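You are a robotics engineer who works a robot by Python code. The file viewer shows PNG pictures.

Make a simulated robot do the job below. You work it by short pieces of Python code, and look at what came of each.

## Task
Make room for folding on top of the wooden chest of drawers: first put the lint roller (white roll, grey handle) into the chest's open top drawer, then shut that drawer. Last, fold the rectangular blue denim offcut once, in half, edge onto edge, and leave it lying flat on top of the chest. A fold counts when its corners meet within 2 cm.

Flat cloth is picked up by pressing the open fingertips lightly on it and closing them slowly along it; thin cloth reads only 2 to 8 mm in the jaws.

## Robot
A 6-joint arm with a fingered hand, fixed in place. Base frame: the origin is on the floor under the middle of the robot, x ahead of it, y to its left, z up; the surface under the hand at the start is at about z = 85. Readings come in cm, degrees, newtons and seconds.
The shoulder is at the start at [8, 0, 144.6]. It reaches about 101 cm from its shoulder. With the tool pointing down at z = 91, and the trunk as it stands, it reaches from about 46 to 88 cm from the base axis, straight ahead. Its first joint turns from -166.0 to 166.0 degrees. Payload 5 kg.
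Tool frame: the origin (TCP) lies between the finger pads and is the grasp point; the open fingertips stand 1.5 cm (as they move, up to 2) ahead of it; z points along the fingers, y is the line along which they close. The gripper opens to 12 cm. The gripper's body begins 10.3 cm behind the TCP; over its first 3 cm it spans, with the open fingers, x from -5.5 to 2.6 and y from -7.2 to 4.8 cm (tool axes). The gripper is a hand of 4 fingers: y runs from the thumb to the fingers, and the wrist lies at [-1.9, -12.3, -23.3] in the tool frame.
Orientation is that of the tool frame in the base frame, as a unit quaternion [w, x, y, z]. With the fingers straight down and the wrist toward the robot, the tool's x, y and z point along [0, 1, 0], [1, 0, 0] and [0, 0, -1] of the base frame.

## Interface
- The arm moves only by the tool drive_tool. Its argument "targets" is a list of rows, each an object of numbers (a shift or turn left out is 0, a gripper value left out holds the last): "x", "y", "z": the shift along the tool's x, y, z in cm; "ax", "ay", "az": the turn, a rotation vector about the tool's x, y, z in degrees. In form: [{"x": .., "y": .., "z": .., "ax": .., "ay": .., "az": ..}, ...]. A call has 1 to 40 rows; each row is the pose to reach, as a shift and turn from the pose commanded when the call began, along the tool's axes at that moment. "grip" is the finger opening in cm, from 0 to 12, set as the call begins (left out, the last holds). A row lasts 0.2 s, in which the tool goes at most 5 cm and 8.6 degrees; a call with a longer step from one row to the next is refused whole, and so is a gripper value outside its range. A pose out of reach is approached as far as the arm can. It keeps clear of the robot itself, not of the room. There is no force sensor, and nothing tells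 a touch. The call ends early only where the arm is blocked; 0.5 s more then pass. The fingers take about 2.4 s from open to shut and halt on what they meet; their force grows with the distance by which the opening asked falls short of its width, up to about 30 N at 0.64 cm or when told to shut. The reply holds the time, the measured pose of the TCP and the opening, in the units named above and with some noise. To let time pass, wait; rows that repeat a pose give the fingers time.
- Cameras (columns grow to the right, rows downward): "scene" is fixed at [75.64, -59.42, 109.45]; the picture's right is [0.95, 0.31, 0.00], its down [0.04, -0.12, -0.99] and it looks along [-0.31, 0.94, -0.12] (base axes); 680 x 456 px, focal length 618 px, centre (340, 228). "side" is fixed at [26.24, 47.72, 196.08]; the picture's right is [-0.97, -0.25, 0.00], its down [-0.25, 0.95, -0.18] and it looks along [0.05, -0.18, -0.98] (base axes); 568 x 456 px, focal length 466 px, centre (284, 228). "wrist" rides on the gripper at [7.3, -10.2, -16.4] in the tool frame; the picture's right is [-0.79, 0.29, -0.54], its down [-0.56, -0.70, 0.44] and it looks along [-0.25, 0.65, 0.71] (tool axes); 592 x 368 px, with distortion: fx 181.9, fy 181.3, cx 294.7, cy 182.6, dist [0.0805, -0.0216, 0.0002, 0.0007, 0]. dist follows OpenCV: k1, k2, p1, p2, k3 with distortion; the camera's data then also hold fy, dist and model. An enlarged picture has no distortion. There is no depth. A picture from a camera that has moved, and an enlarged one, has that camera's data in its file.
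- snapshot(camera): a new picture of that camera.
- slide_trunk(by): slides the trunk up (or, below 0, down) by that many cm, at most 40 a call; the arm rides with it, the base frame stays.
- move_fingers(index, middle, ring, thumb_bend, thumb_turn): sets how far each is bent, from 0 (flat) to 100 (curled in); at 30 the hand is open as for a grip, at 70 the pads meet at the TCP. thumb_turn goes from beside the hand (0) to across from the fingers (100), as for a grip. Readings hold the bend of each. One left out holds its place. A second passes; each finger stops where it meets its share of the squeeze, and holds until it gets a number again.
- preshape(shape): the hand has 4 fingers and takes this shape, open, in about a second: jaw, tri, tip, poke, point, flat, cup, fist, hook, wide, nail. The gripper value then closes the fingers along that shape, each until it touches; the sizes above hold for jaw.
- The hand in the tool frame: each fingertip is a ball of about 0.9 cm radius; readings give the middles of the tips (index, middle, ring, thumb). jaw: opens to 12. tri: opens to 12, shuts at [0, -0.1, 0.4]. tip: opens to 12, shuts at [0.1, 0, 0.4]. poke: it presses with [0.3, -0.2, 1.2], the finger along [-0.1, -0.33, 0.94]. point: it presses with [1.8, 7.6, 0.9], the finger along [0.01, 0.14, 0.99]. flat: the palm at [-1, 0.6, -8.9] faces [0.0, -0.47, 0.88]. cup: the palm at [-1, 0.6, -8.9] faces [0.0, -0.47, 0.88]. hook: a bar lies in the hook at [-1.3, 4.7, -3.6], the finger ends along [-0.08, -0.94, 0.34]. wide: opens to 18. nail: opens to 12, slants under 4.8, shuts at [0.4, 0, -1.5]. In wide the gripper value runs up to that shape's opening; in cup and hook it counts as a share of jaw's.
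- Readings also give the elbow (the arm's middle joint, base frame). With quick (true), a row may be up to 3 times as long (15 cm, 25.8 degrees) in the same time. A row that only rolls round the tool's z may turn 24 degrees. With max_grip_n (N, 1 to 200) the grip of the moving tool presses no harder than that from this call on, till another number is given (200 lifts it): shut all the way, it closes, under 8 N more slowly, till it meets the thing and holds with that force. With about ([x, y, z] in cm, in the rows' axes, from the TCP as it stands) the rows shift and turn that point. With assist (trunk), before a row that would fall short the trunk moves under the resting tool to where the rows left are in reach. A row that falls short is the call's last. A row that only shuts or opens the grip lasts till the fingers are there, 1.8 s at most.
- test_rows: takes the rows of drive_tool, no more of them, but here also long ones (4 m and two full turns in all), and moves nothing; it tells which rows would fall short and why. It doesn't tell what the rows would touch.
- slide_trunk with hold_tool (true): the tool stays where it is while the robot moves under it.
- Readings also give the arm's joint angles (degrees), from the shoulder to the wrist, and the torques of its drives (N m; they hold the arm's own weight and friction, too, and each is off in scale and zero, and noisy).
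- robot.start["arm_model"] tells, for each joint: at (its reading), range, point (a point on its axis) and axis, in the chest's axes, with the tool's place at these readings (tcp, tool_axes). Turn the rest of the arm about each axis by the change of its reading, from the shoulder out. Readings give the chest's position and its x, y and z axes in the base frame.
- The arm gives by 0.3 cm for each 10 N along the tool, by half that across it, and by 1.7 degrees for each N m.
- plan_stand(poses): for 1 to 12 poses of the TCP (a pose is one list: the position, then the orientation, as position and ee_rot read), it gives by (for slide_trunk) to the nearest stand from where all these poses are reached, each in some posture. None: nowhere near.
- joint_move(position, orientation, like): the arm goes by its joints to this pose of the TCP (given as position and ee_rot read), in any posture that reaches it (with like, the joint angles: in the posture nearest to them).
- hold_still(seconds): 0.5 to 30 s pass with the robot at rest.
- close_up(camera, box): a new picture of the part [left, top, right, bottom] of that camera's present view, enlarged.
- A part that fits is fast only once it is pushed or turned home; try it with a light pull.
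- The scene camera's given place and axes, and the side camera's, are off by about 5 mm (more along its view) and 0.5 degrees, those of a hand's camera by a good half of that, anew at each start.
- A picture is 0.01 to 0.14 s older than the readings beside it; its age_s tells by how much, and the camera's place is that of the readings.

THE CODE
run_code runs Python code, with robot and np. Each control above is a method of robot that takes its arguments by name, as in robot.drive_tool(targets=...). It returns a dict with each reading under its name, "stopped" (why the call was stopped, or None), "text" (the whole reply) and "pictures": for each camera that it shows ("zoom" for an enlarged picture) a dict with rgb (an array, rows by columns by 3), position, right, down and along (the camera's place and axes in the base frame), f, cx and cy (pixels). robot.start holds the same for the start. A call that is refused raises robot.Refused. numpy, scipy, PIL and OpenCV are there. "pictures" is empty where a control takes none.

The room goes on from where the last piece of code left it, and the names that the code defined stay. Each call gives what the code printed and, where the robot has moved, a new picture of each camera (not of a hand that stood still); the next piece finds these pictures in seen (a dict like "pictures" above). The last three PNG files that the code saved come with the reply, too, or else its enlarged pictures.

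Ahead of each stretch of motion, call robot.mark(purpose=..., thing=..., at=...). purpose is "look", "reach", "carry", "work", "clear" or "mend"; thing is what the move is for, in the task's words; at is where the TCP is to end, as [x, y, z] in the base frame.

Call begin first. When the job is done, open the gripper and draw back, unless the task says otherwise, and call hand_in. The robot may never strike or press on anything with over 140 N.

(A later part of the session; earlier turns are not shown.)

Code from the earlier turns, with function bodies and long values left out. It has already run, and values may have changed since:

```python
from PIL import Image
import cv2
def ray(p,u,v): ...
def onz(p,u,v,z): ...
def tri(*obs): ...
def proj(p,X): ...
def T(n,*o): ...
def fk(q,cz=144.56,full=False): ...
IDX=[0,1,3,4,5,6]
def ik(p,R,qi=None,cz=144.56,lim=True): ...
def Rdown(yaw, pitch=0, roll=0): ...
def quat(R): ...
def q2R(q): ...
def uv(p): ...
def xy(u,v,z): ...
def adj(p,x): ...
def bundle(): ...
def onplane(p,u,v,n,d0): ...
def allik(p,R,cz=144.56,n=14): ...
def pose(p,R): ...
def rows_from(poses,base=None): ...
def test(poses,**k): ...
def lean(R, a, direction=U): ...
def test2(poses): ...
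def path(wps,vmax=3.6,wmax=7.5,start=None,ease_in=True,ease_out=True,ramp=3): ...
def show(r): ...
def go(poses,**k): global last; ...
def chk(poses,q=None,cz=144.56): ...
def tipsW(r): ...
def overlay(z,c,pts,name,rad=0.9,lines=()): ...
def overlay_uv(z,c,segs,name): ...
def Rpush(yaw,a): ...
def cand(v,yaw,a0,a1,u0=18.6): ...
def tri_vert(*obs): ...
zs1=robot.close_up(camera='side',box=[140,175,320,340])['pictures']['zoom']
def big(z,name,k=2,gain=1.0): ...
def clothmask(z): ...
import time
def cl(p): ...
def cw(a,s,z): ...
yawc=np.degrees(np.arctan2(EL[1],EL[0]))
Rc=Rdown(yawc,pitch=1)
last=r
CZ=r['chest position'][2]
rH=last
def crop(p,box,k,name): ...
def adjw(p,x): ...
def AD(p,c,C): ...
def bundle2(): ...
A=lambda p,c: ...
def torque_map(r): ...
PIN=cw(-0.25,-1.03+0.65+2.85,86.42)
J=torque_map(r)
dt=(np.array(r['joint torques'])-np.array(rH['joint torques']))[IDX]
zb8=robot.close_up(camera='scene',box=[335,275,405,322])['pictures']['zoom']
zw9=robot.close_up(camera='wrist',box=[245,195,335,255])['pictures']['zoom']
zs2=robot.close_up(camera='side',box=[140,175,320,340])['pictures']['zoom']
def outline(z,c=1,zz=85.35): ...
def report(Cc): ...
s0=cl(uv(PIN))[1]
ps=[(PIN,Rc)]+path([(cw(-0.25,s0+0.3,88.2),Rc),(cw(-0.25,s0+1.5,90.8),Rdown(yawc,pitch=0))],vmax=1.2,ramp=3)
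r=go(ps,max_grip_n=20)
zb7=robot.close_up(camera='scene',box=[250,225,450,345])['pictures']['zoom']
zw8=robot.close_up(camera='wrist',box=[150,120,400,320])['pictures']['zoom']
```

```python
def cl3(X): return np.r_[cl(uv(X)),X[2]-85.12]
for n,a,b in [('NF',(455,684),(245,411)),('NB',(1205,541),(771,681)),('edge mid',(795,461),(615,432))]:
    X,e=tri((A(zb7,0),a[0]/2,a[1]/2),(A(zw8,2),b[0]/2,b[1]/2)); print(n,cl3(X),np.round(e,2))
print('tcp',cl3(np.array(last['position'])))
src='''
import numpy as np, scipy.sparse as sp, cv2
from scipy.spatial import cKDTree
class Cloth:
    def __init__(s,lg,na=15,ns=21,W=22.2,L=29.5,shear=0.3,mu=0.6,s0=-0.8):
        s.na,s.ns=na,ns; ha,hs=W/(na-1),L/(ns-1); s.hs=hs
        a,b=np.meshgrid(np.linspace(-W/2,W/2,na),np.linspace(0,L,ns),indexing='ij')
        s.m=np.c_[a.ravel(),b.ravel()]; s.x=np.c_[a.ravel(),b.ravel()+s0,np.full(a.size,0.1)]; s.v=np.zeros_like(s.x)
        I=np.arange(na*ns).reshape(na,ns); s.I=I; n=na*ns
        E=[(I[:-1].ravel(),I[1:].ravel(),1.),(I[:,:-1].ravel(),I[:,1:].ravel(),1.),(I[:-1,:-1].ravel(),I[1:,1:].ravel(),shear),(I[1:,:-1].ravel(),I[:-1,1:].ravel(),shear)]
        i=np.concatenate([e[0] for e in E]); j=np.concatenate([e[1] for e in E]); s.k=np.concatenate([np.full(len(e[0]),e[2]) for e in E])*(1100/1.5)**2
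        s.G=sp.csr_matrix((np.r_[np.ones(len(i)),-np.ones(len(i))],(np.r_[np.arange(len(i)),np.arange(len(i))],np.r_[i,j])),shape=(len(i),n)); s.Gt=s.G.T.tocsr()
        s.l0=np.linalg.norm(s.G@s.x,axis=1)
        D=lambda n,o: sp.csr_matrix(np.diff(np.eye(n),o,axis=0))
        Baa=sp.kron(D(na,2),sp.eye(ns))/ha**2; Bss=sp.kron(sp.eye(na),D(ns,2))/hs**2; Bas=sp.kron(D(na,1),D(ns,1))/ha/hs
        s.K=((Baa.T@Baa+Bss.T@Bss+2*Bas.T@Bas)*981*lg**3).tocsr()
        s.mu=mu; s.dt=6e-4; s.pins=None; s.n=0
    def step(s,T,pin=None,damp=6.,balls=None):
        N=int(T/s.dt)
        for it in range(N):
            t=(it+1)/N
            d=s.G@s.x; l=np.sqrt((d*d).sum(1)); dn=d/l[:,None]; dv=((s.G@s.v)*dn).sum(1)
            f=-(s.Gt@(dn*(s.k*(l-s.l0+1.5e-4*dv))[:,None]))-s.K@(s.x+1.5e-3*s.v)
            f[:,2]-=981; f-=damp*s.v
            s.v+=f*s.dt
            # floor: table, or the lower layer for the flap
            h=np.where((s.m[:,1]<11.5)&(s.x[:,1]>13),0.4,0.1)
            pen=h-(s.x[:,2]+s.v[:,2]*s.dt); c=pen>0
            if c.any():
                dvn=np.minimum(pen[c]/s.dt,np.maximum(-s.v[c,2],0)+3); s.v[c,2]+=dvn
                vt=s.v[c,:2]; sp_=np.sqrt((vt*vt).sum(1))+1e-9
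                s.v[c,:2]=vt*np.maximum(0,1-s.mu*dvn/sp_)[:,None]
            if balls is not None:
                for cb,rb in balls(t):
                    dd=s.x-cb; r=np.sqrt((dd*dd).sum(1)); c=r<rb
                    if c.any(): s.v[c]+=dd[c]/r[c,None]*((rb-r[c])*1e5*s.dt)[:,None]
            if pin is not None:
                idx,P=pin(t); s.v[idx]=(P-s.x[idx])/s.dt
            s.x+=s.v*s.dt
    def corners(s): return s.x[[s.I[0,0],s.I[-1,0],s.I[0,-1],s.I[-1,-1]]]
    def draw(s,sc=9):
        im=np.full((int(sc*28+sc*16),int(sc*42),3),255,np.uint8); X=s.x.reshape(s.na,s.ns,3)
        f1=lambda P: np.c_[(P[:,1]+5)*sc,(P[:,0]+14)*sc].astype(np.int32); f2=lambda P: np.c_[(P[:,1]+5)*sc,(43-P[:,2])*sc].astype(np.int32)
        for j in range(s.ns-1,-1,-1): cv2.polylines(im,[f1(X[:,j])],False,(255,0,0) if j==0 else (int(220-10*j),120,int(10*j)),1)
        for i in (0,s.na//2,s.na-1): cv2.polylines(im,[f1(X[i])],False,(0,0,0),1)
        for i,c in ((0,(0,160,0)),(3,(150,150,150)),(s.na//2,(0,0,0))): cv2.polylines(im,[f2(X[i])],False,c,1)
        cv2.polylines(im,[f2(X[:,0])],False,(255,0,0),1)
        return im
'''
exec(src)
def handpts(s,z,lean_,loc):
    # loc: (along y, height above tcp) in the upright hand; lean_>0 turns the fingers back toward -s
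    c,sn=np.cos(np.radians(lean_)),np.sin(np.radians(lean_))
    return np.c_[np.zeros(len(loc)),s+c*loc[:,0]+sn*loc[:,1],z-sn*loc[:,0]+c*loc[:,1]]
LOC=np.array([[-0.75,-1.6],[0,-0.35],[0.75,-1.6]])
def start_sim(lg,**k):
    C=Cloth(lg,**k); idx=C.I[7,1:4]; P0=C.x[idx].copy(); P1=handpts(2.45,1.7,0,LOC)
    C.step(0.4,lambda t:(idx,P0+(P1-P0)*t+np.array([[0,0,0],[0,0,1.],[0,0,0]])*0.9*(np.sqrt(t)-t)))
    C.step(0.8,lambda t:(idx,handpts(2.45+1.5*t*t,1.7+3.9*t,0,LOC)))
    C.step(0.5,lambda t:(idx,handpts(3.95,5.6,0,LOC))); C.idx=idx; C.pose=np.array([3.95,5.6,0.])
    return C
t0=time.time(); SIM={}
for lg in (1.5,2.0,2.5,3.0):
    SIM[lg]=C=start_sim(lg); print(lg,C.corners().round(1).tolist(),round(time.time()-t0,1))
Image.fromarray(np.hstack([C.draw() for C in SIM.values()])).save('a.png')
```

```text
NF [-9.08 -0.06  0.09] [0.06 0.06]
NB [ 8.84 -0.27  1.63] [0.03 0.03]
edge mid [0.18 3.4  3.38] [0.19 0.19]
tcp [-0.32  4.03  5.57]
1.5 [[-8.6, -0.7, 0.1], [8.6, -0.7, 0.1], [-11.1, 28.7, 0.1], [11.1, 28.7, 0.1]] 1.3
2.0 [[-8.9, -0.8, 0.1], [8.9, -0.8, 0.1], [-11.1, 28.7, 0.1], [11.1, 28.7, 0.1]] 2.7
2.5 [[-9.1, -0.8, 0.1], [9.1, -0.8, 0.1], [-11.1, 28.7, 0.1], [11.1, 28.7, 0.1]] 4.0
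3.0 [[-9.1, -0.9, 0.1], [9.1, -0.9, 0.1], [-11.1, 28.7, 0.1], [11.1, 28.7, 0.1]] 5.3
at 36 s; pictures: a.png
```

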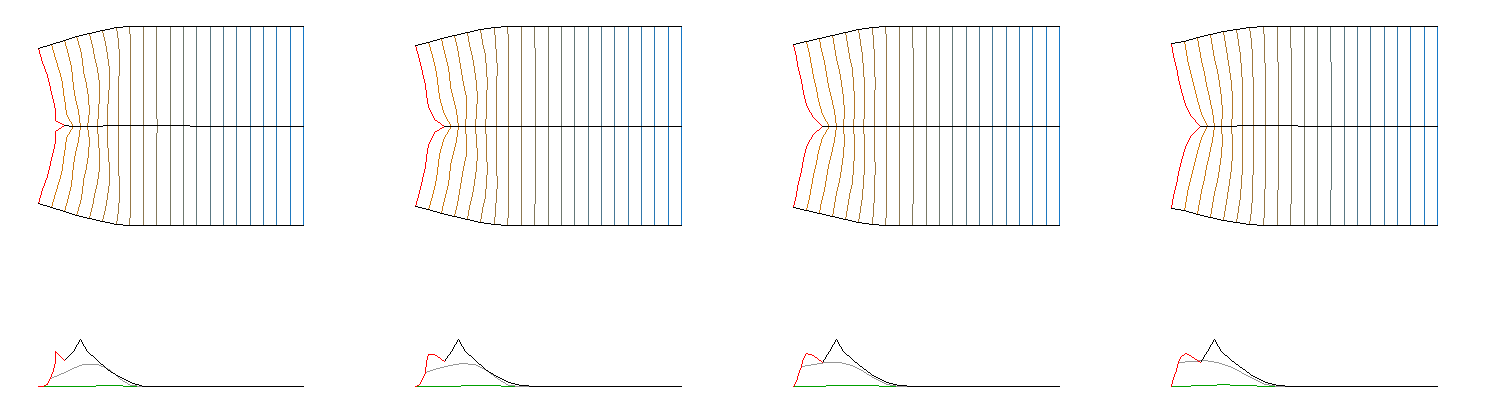

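```python
import copy
def run_traj(C,keys,speed=12.,frames=None):
    for k in keys:
        k=np.array(k,float); a=C.pose.copy(); T=max(np.hypot(*(k-a)[:2])/speed,abs(k[2]-a[2])/50,0.1)
        C.step(T,lambda t:(C.idx,handpts(*(a+(k-a)*t),LOC))); C.pose=k
        if frames is not None: frames.append(C.draw(6))
    C.step(0.4,lambda t:(C.idx,handpts(*C.pose,LOC)))
TR={'hi0':[(8,10,0),(14,12.5,0),(20,11,0),(24.5,7,0),(26.5,3,0)],
    'hi45':[(8,10,5),(14,12.5,20),(20,11,35),(24.5,7,45),(26.5,2.5,45)],
    'lo45':[(8,8,10),(14,9,25),(20,8,40),(24.5,5.5,45),(26.5,2.5,45)],
    'hi70':[(8,10,15),(14,12.5,40),(20,11,60),(24.5,7,70),(26.5,4,70)]}
rowsI=[]
for lg in (2.0,3.0):
  for n,keys in TR.items():
    C=copy.deepcopy(SIM[lg]); fr=[]; run_traj(C,keys,frames=fr); c1=C.corners().round(1)
    C.step(1.0); fr.append(C.draw(6)); print(lg,n,c1[0],'released',C.corners().round(1)[[0,2]].tolist(),'maxz',C.x[:,2].max().round(1))
    rowsI.append(np.hstack(fr))
Image.fromarray(np.vstack(rowsI[:4])).save('a.png'); Image.fromarray(np.vstack(rowsI[4:])).save('b.png')
```

```text
2.0 hi0 [-10.7  22.8   0.4] released [[-11.1, 22.8, 0.4], [-11.1, 28.7, 0.1]] maxz 0.4
2.0 hi45 [-10.5  22.    0.4] released [[-11.1, 22.0, 0.4], [-11.1, 28.7, 0.1]] maxz 1.3
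2.0 lo45 [-11.   24.    0.4] released [[-11.1, 24.0, 0.4], [-11.1, 29.9, 0.1]] maxz 0.4
2.0 hi70 [-10.4  22.6   0.4] released [[-11.1, 22.7, 0.4], [-11.1, 28.7, 0.1]] maxz 0.4
3.0 hi0 [-10.7  23.1   3.4] released [[-11.1, 31.6, 0.4], [-11.1, 28.7, 0.1]] maxz 0.4
3.0 hi45 [-10.7  25.4   5.5] released [[-11.1, 30.9, 0.4], [-11.1, 28.7, 0.1]] maxz 1.8
3.0 lo45 [-10.7  25.5   5.4] released [[-11.1, 30.6, 0.4], [-11.1, 28.8, 0.1]] maxz 2.2
3.0 hi70 [-11.   25.7   6.2] released [[-11.1, 31.2, 0.4], [-11.1, 28.7, 0.1]] maxz 1.2
at 36 s; pictures: a.png, b.png
```

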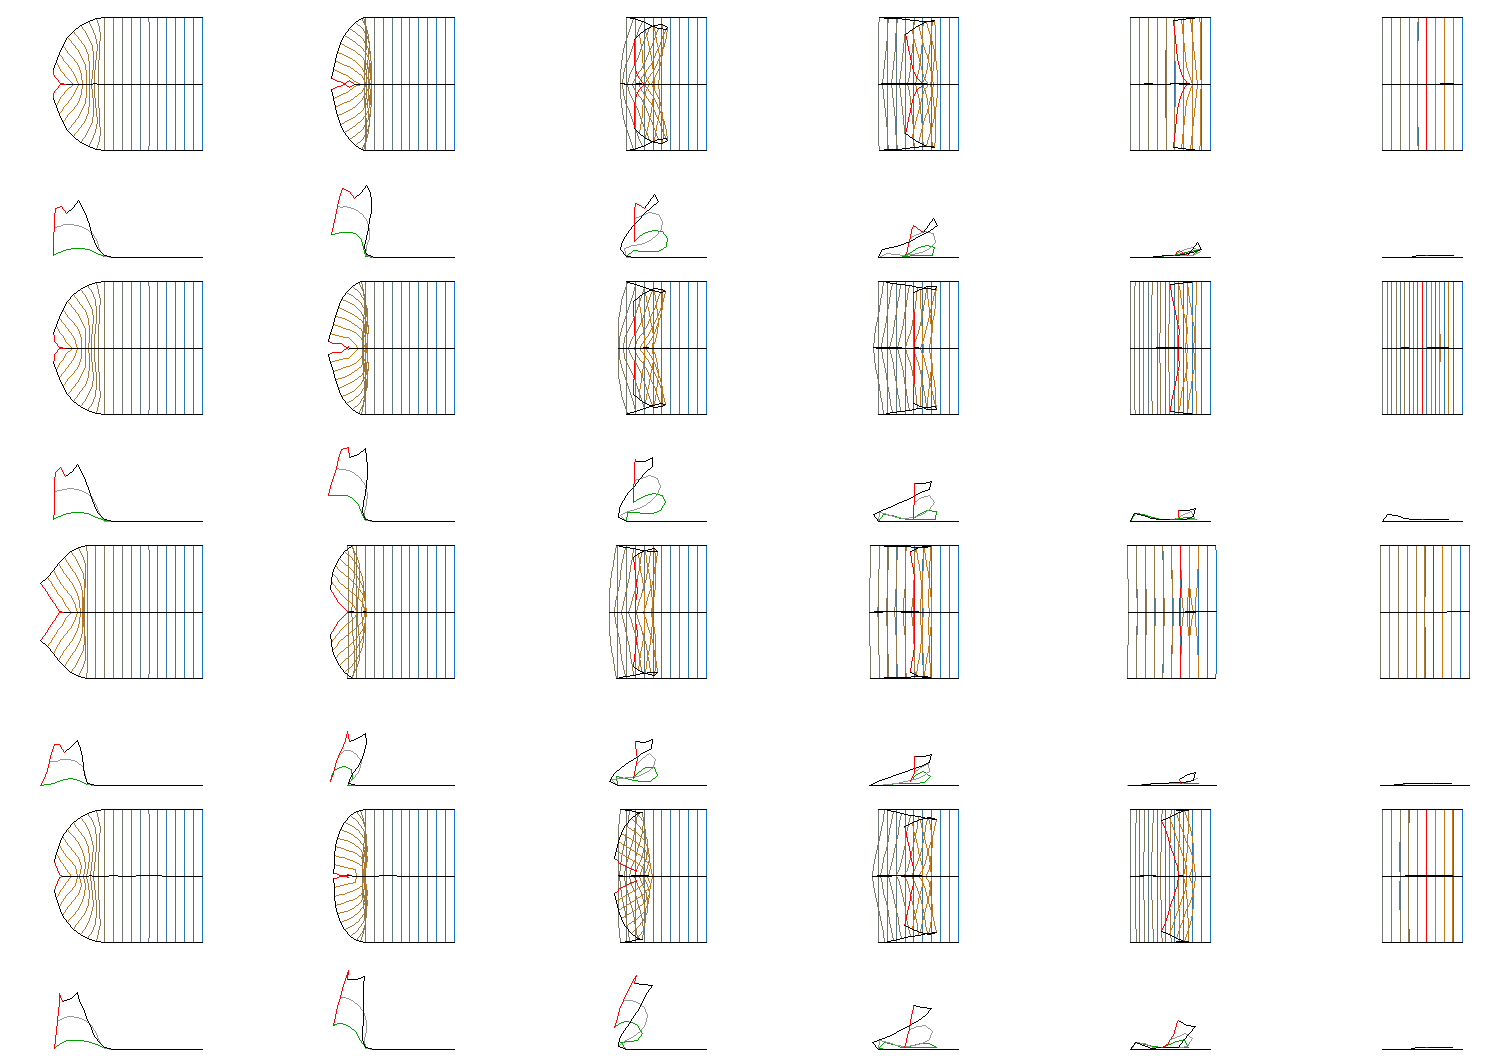

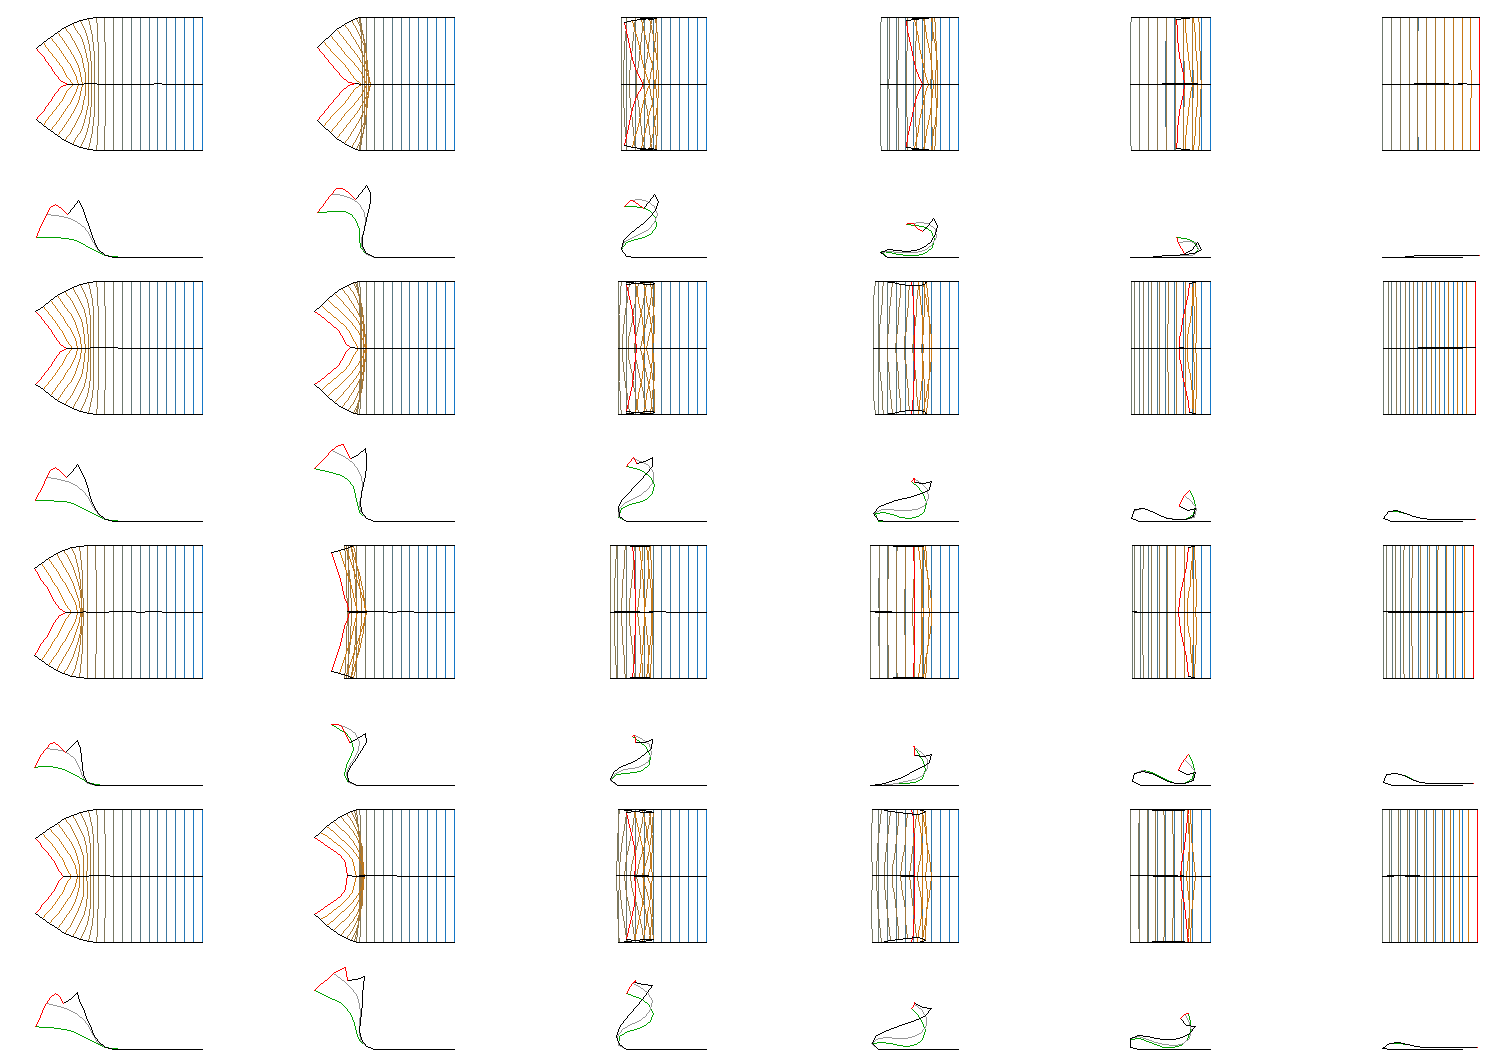

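```python
src2=src.replace("s.K=((Baa.T@Baa+Bss.T@Bss+2*Bas.T@Bas)*981*lg**3).tocsr()",
"s.K=((Baa.T@Baa+Bss.T@Bss+2*Bas.T@Bas)*981*lg**3).tocsr(); s.B=sp.vstack([Baa,Bss]).tocsr(); s.Bt=(s.B.T*981*lg**3).tocsr(); s.bh=np.r_[np.full(Baa.shape[0],ha),np.full(Bss.shape[0],hs)]")
src2=src2.replace("f[:,2]-=981;","b=s.B@s.x; th=2*np.arcsin(np.clip(np.sqrt((b*b).sum(1))*s.bh/2,1e-4,0.985)); f-=s.Bt@(b*(th/np.sin(th)-1)[:,None]); f[:,2]-=981;")
src2=src2.replace("s.dt=6e-4","s.dt=4.5e-4").replace("1.5e-3*s.v","8e-4*s.v")
exec(src2)
LOC=np.array([[-0.7,-1.45],[0,-0.44],[0.7,-1.45]])
def start_sim(lg,**k):
    C=Cloth(lg,ns=25,s0=-0.7,**k); idx=C.I[7,1:4]; P0=C.x[idx].copy(); P1=handpts(2.3,1.55,0,LOC)
    C.step(0.4,lambda t:(idx,P0+(P1-P0)*t+np.array([[0,0,0],[0,0,1.],[0,0,0]])*0.9*(np.sqrt(t)-t)))
    C.step(0.6,lambda t:(idx,handpts(2.3+1.65*t*t,1.55+4.05*t,0,LOC)))
    C.step(0.3,lambda t:(idx,handpts(3.95,5.6,0,LOC))); C.idx=idx; C.pose=np.array([3.95,5.6,0.])
    return C
t0=time.time(); SIM={lg:start_sim(lg,shear=0.6) for lg in (1.8,2.6)}
TR={'lo0':[(8,8,0),(14,9,0),(20,8,0),(24,5.5,0),(25.5,2.5,0)],
    'lo50':[(8,8,15),(14,9,35),(20,8,50),(24,5.5,50),(25.5,2.8,50)],
    'hi80':[(8,10,25),(14,12,55),(20,11,80),(24,7,80),(25.5,4.2,80)]}
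rowsI=[]
for lg in SIM:
  print(lg,SIM[lg].corners()[0])
  for n,keys in TR.items():
    C=copy.deepcopy(SIM[lg]); fr=[]; run_traj(C,keys,frames=fr); c1=C.corners().round(1)
    C.step(0.8); fr.append(C.draw(6)); print(lg,n,c1[0],'released',C.corners().round(1)[[0,2]].tolist(),'maxz',C.x[:,2].max().round(1),round(time.time()-t0))
    rowsI.append(np.hstack(fr))
Image.fromarray(np.vstack(rowsI[:3])).save('a.png'); Image.fromarray(np.vstack(rowsI[3:])).save('b.png')
```

```text
1.8 [-8.77 -0.59  0.1 ]
1.8 lo0 [-11.   22.7   1.3] released [[-11.1, 29.9, 0.4], [-11.1, 28.8, 0.1]] maxz 1.5 8
1.8 lo50 [-11.1  22.6   3. ] released [[-11.1, 28.7, 0.4], [-11.1, 28.8, 0.1]] maxz 1.6 12
1.8 hi80 [-10.7  21.7   2.1] released [[-11.1, 29.0, 0.4], [-11.1, 28.8, 0.1]] maxz 1.6 17
2.6 [-9.01 -0.71  0.1 ]
2.6 lo0 [-10.7  23.    3.8] released [[-11.1, 31.1, 0.4], [-11.1, 28.8, 0.1]] maxz 2.3 20
2.6 lo50 [-10.9  24.8   5.1] released [[-11.1, 28.9, 0.4], [-11.1, 28.8, 0.1]] maxz 2.3 25
2.6 hi80 [-11.1  25.3   5.9] released [[-11.1, 29.3, 0.4], [-11.1, 28.8, 0.1]] maxz 2.4 29
at 36 s; pictures: a.png, b.png
```

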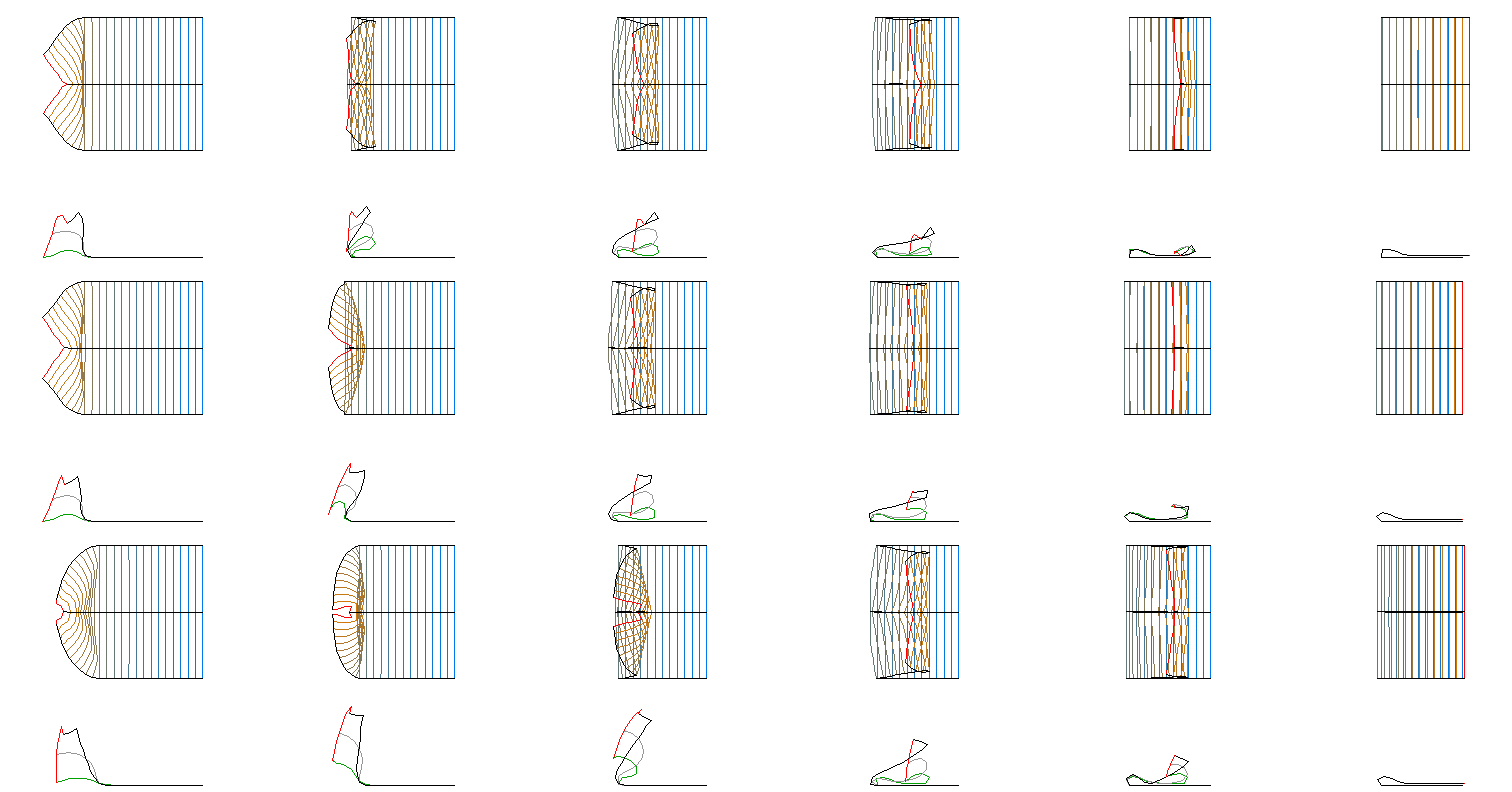

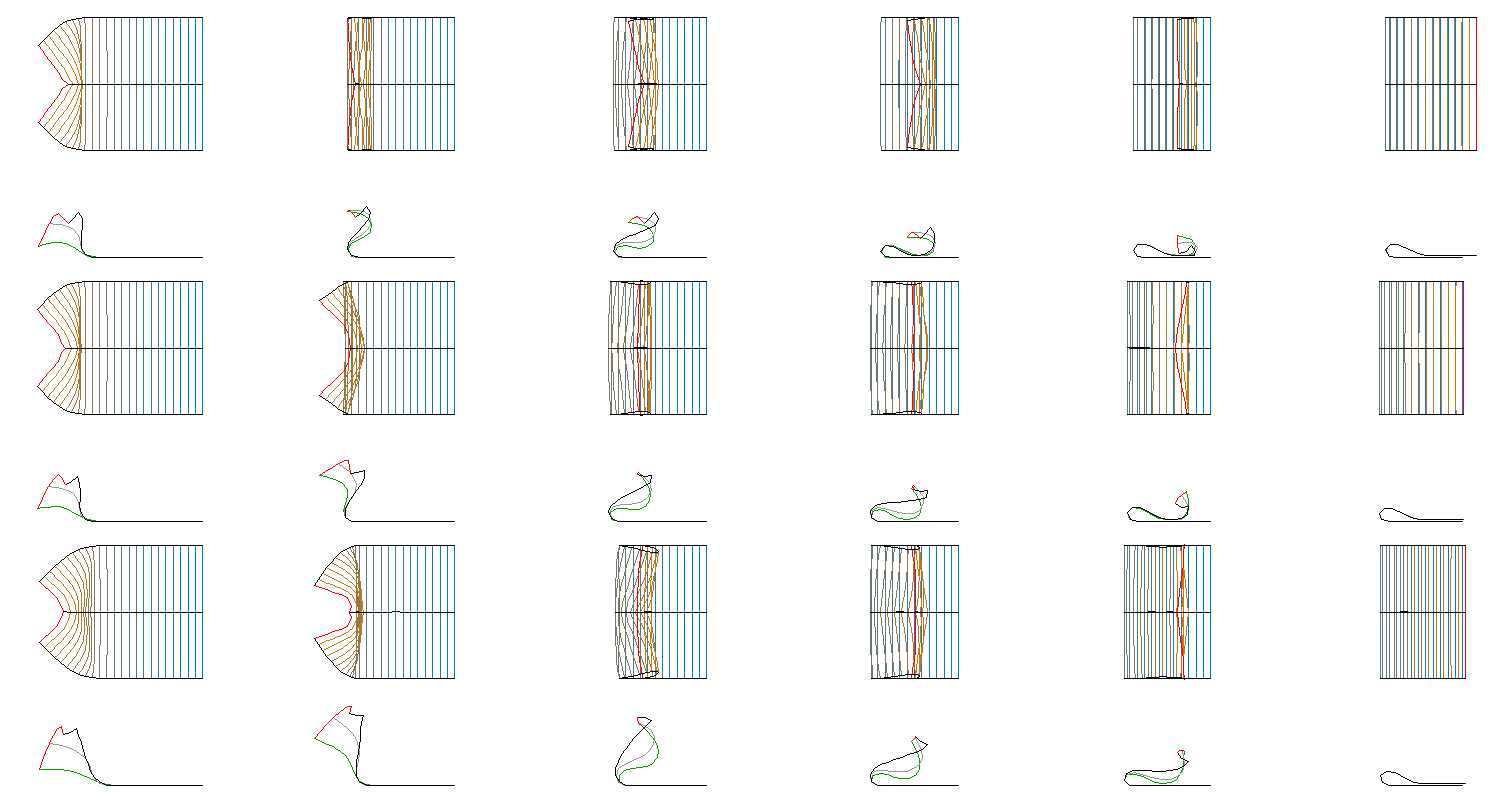

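```python
ZT=85.12
def fp(a,s,h,ln,yaw=None): return (cw(a,s,ZT+h),Rdown(yawc if yaw is None else yaw,pitch=-ln))
ps=path([fp(-0.2,8,8.2,14),fp(-0.1,14,9.4,34),fp(0.05,20,8.2,48)],vmax=1.8,wmax=5.5)
chk(ps[::3],cz=CZ); t=test2(ps+[fp(0.15,25.5,2.8,50)]); print(t)
if t.startswith('every'): r=go(ps)
def look(sbox=(230,205,450,345),wbox=(130,100,400,330),dbox=(140,190,320,350)):
    global LS,LW,LD
    LS=robot.close_up(camera='scene',box=list(sbox))['pictures']['zoom']
    LW=robot.close_up(camera='wrist',box=list(wbox))['pictures']['zoom']
    LD=robot.close_up(camera='side',box=list(dbox))['pictures']['zoom']
    big(LS,'a.png',gain=1.4); big(LW,'b.png',gain=1.4); big(LD,'c.png',gain=1.5)
look()
```

```text
0 [ 56.28 -13.63  91.1 ] [ -24.   26.   69.   35. -103. -101.] elbow [ 27.   9. 116.] 
1 [ 56.59 -10.22  93.24] [ -33.   23.   80.   24. -105.  -92.] elbow [ 24.  11. 115.] 
2 [57.02 -5.66 94.4 ] [ -45.   23.   83.    9. -106.  -83.] elbow [ 22.  14. 115.] 
3 [57.51 -0.78 94.15] [ -56.   26.   77.   -5. -104.  -75.] elbow [ 20.  18. 116.] 
4 [57.8   1.95 93.32] [ -62.   29.   69.  -10. -102.  -71.] elbow [ 19.  20. 117.] 
every row is in reach
stopped None t 39.1 pos [39.51, 42.36, 93.47] uv [57.89  2.02 93.47] w 0.0
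 err [0.02 0.11 0.15] rot [ 0.24 -0.06  0.02]
 q [-61.8, 28.9, 0.0, 69.8, -10.4, -102.4, -70.5] tq [0.2, 21.1, -0.07, 4.14, -0.08, -0.08, -0.3]
 tips [[1.09, 0.47, 0.56], [-1.4, 0.46, 0.45], [-3.65, 0.26, 0.08], [0.05, -0.6, 0.4]] bend [69.0, 71.0, 71.0, 70.0, 100.0] chest z 150.67
at 40 s; pictures: scene, wrist, side, a.png, b.png, c.png
```

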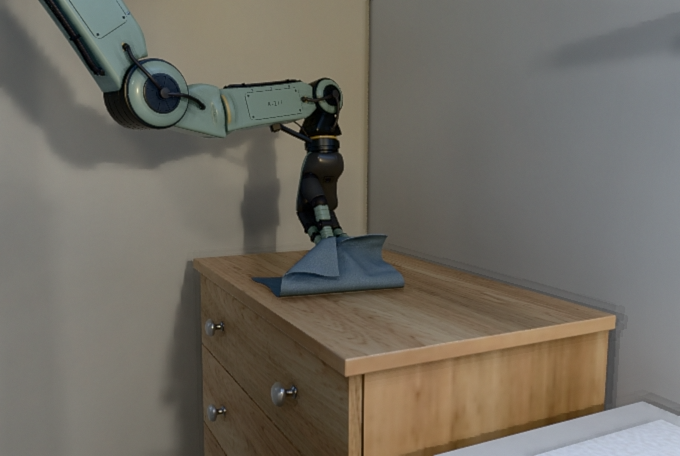

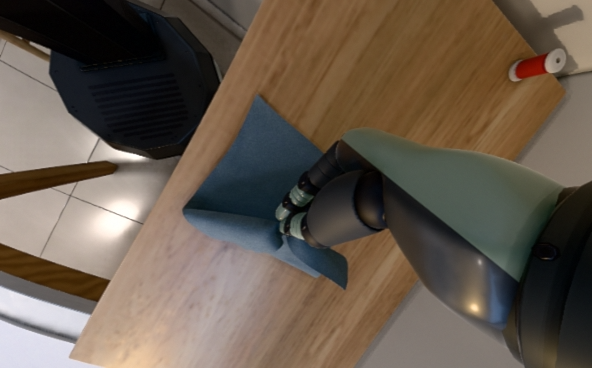

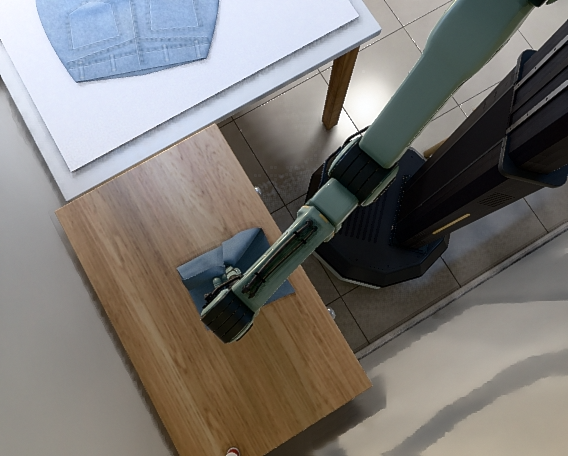

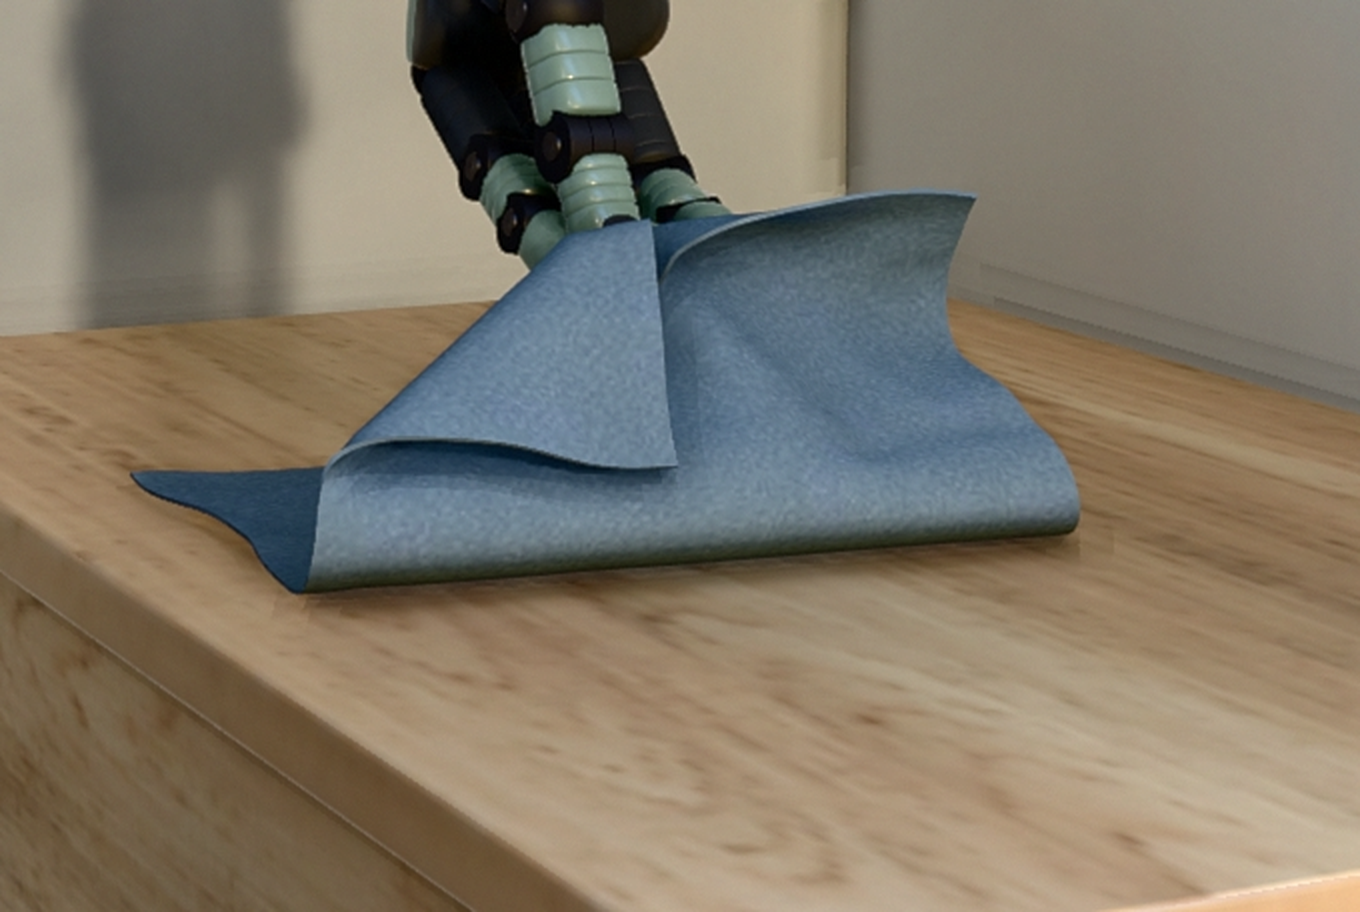

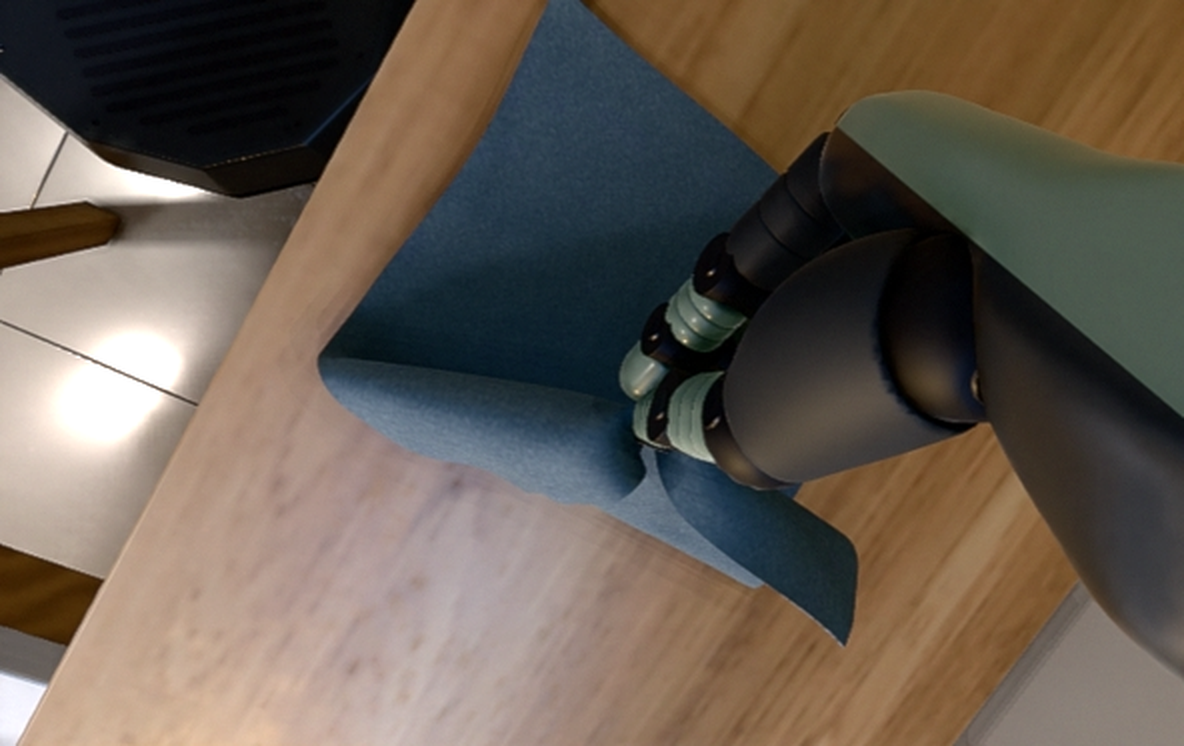

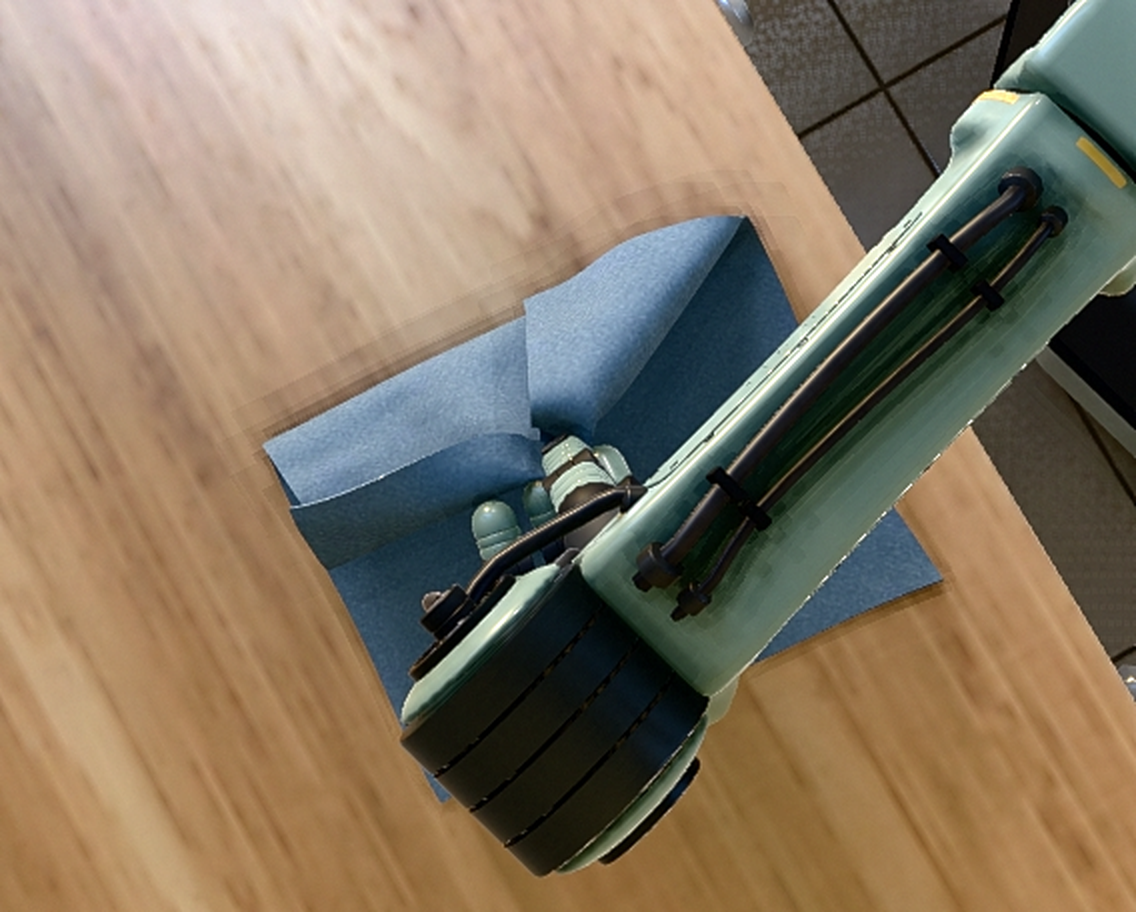

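```python
LS1,LW1,LD1=LS,LW,LD
def t3(n,*o):
    X,e=tri(*[(A(z,c),x/2,y/2) for z,c,x,y in o]); print(n,cl3(X),np.round(e,2)); return cl3(X)
t3('NF',(LS,0,677,466),(LD,1,524,299))
t3('NB',(LS,0,976,195),(LD,1,290,508),(LW,2,845,645))
t3('fold back',(LS,0,1080,500),(LD,1,264,444))
t3('fold front',(LS,0,322,480),(LD,1,747,216),(LW,2,320,358))
t3('FF',(LS,0,131,473),(LD,1,943,581))
t3('edge mid',(LS,0,652,222),(LD,1,533,428))
t3('back side bend',(LS,0,950,330),(LD,1,329,569))
print('FB',cl3(onz(A(LD,1),441/2,801/2,85.35)),'tcp',cl3(np.array(last['position'])))
zz1=robot.close_up(camera='scene',box=[270,222,400,305])['pictures']['zoom']
zz2=robot.close_up(camera='wrist',box=[230,185,330,275])['pictures']['zoom']
zz3=robot.close_up(camera='side',box=[170,220,275,305])['pictures']['zoom']
big(zz1,'a.png',gain=1.5); big(zz2,'b.png',gain=1.8); big(zz3,'c.png',gain=1.5)
```

```text
NF [-0.79 11.65  3.3 ] [0.01 0.01]
NB [10.27 16.27  9.48] [0.01 0.02 0.03]
fold back [11.53 12.04  1.35] [0.01 0.01]
fold front [-10.42  12.67   3.4 ] [0.1  0.12 0.13]
FF [-11.25  29.41   0.41] [0. 0.]
edge mid [ 0.74 17.47  9.02] [0.03 0.03]
back side bend [10.58 18.44  5.22] [0. 0.]
FB [11.1  28.37  0.23] tcp [ 0.13 20.07  8.35]
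at 40 s; pictures: a.png, b.png, c.png
```

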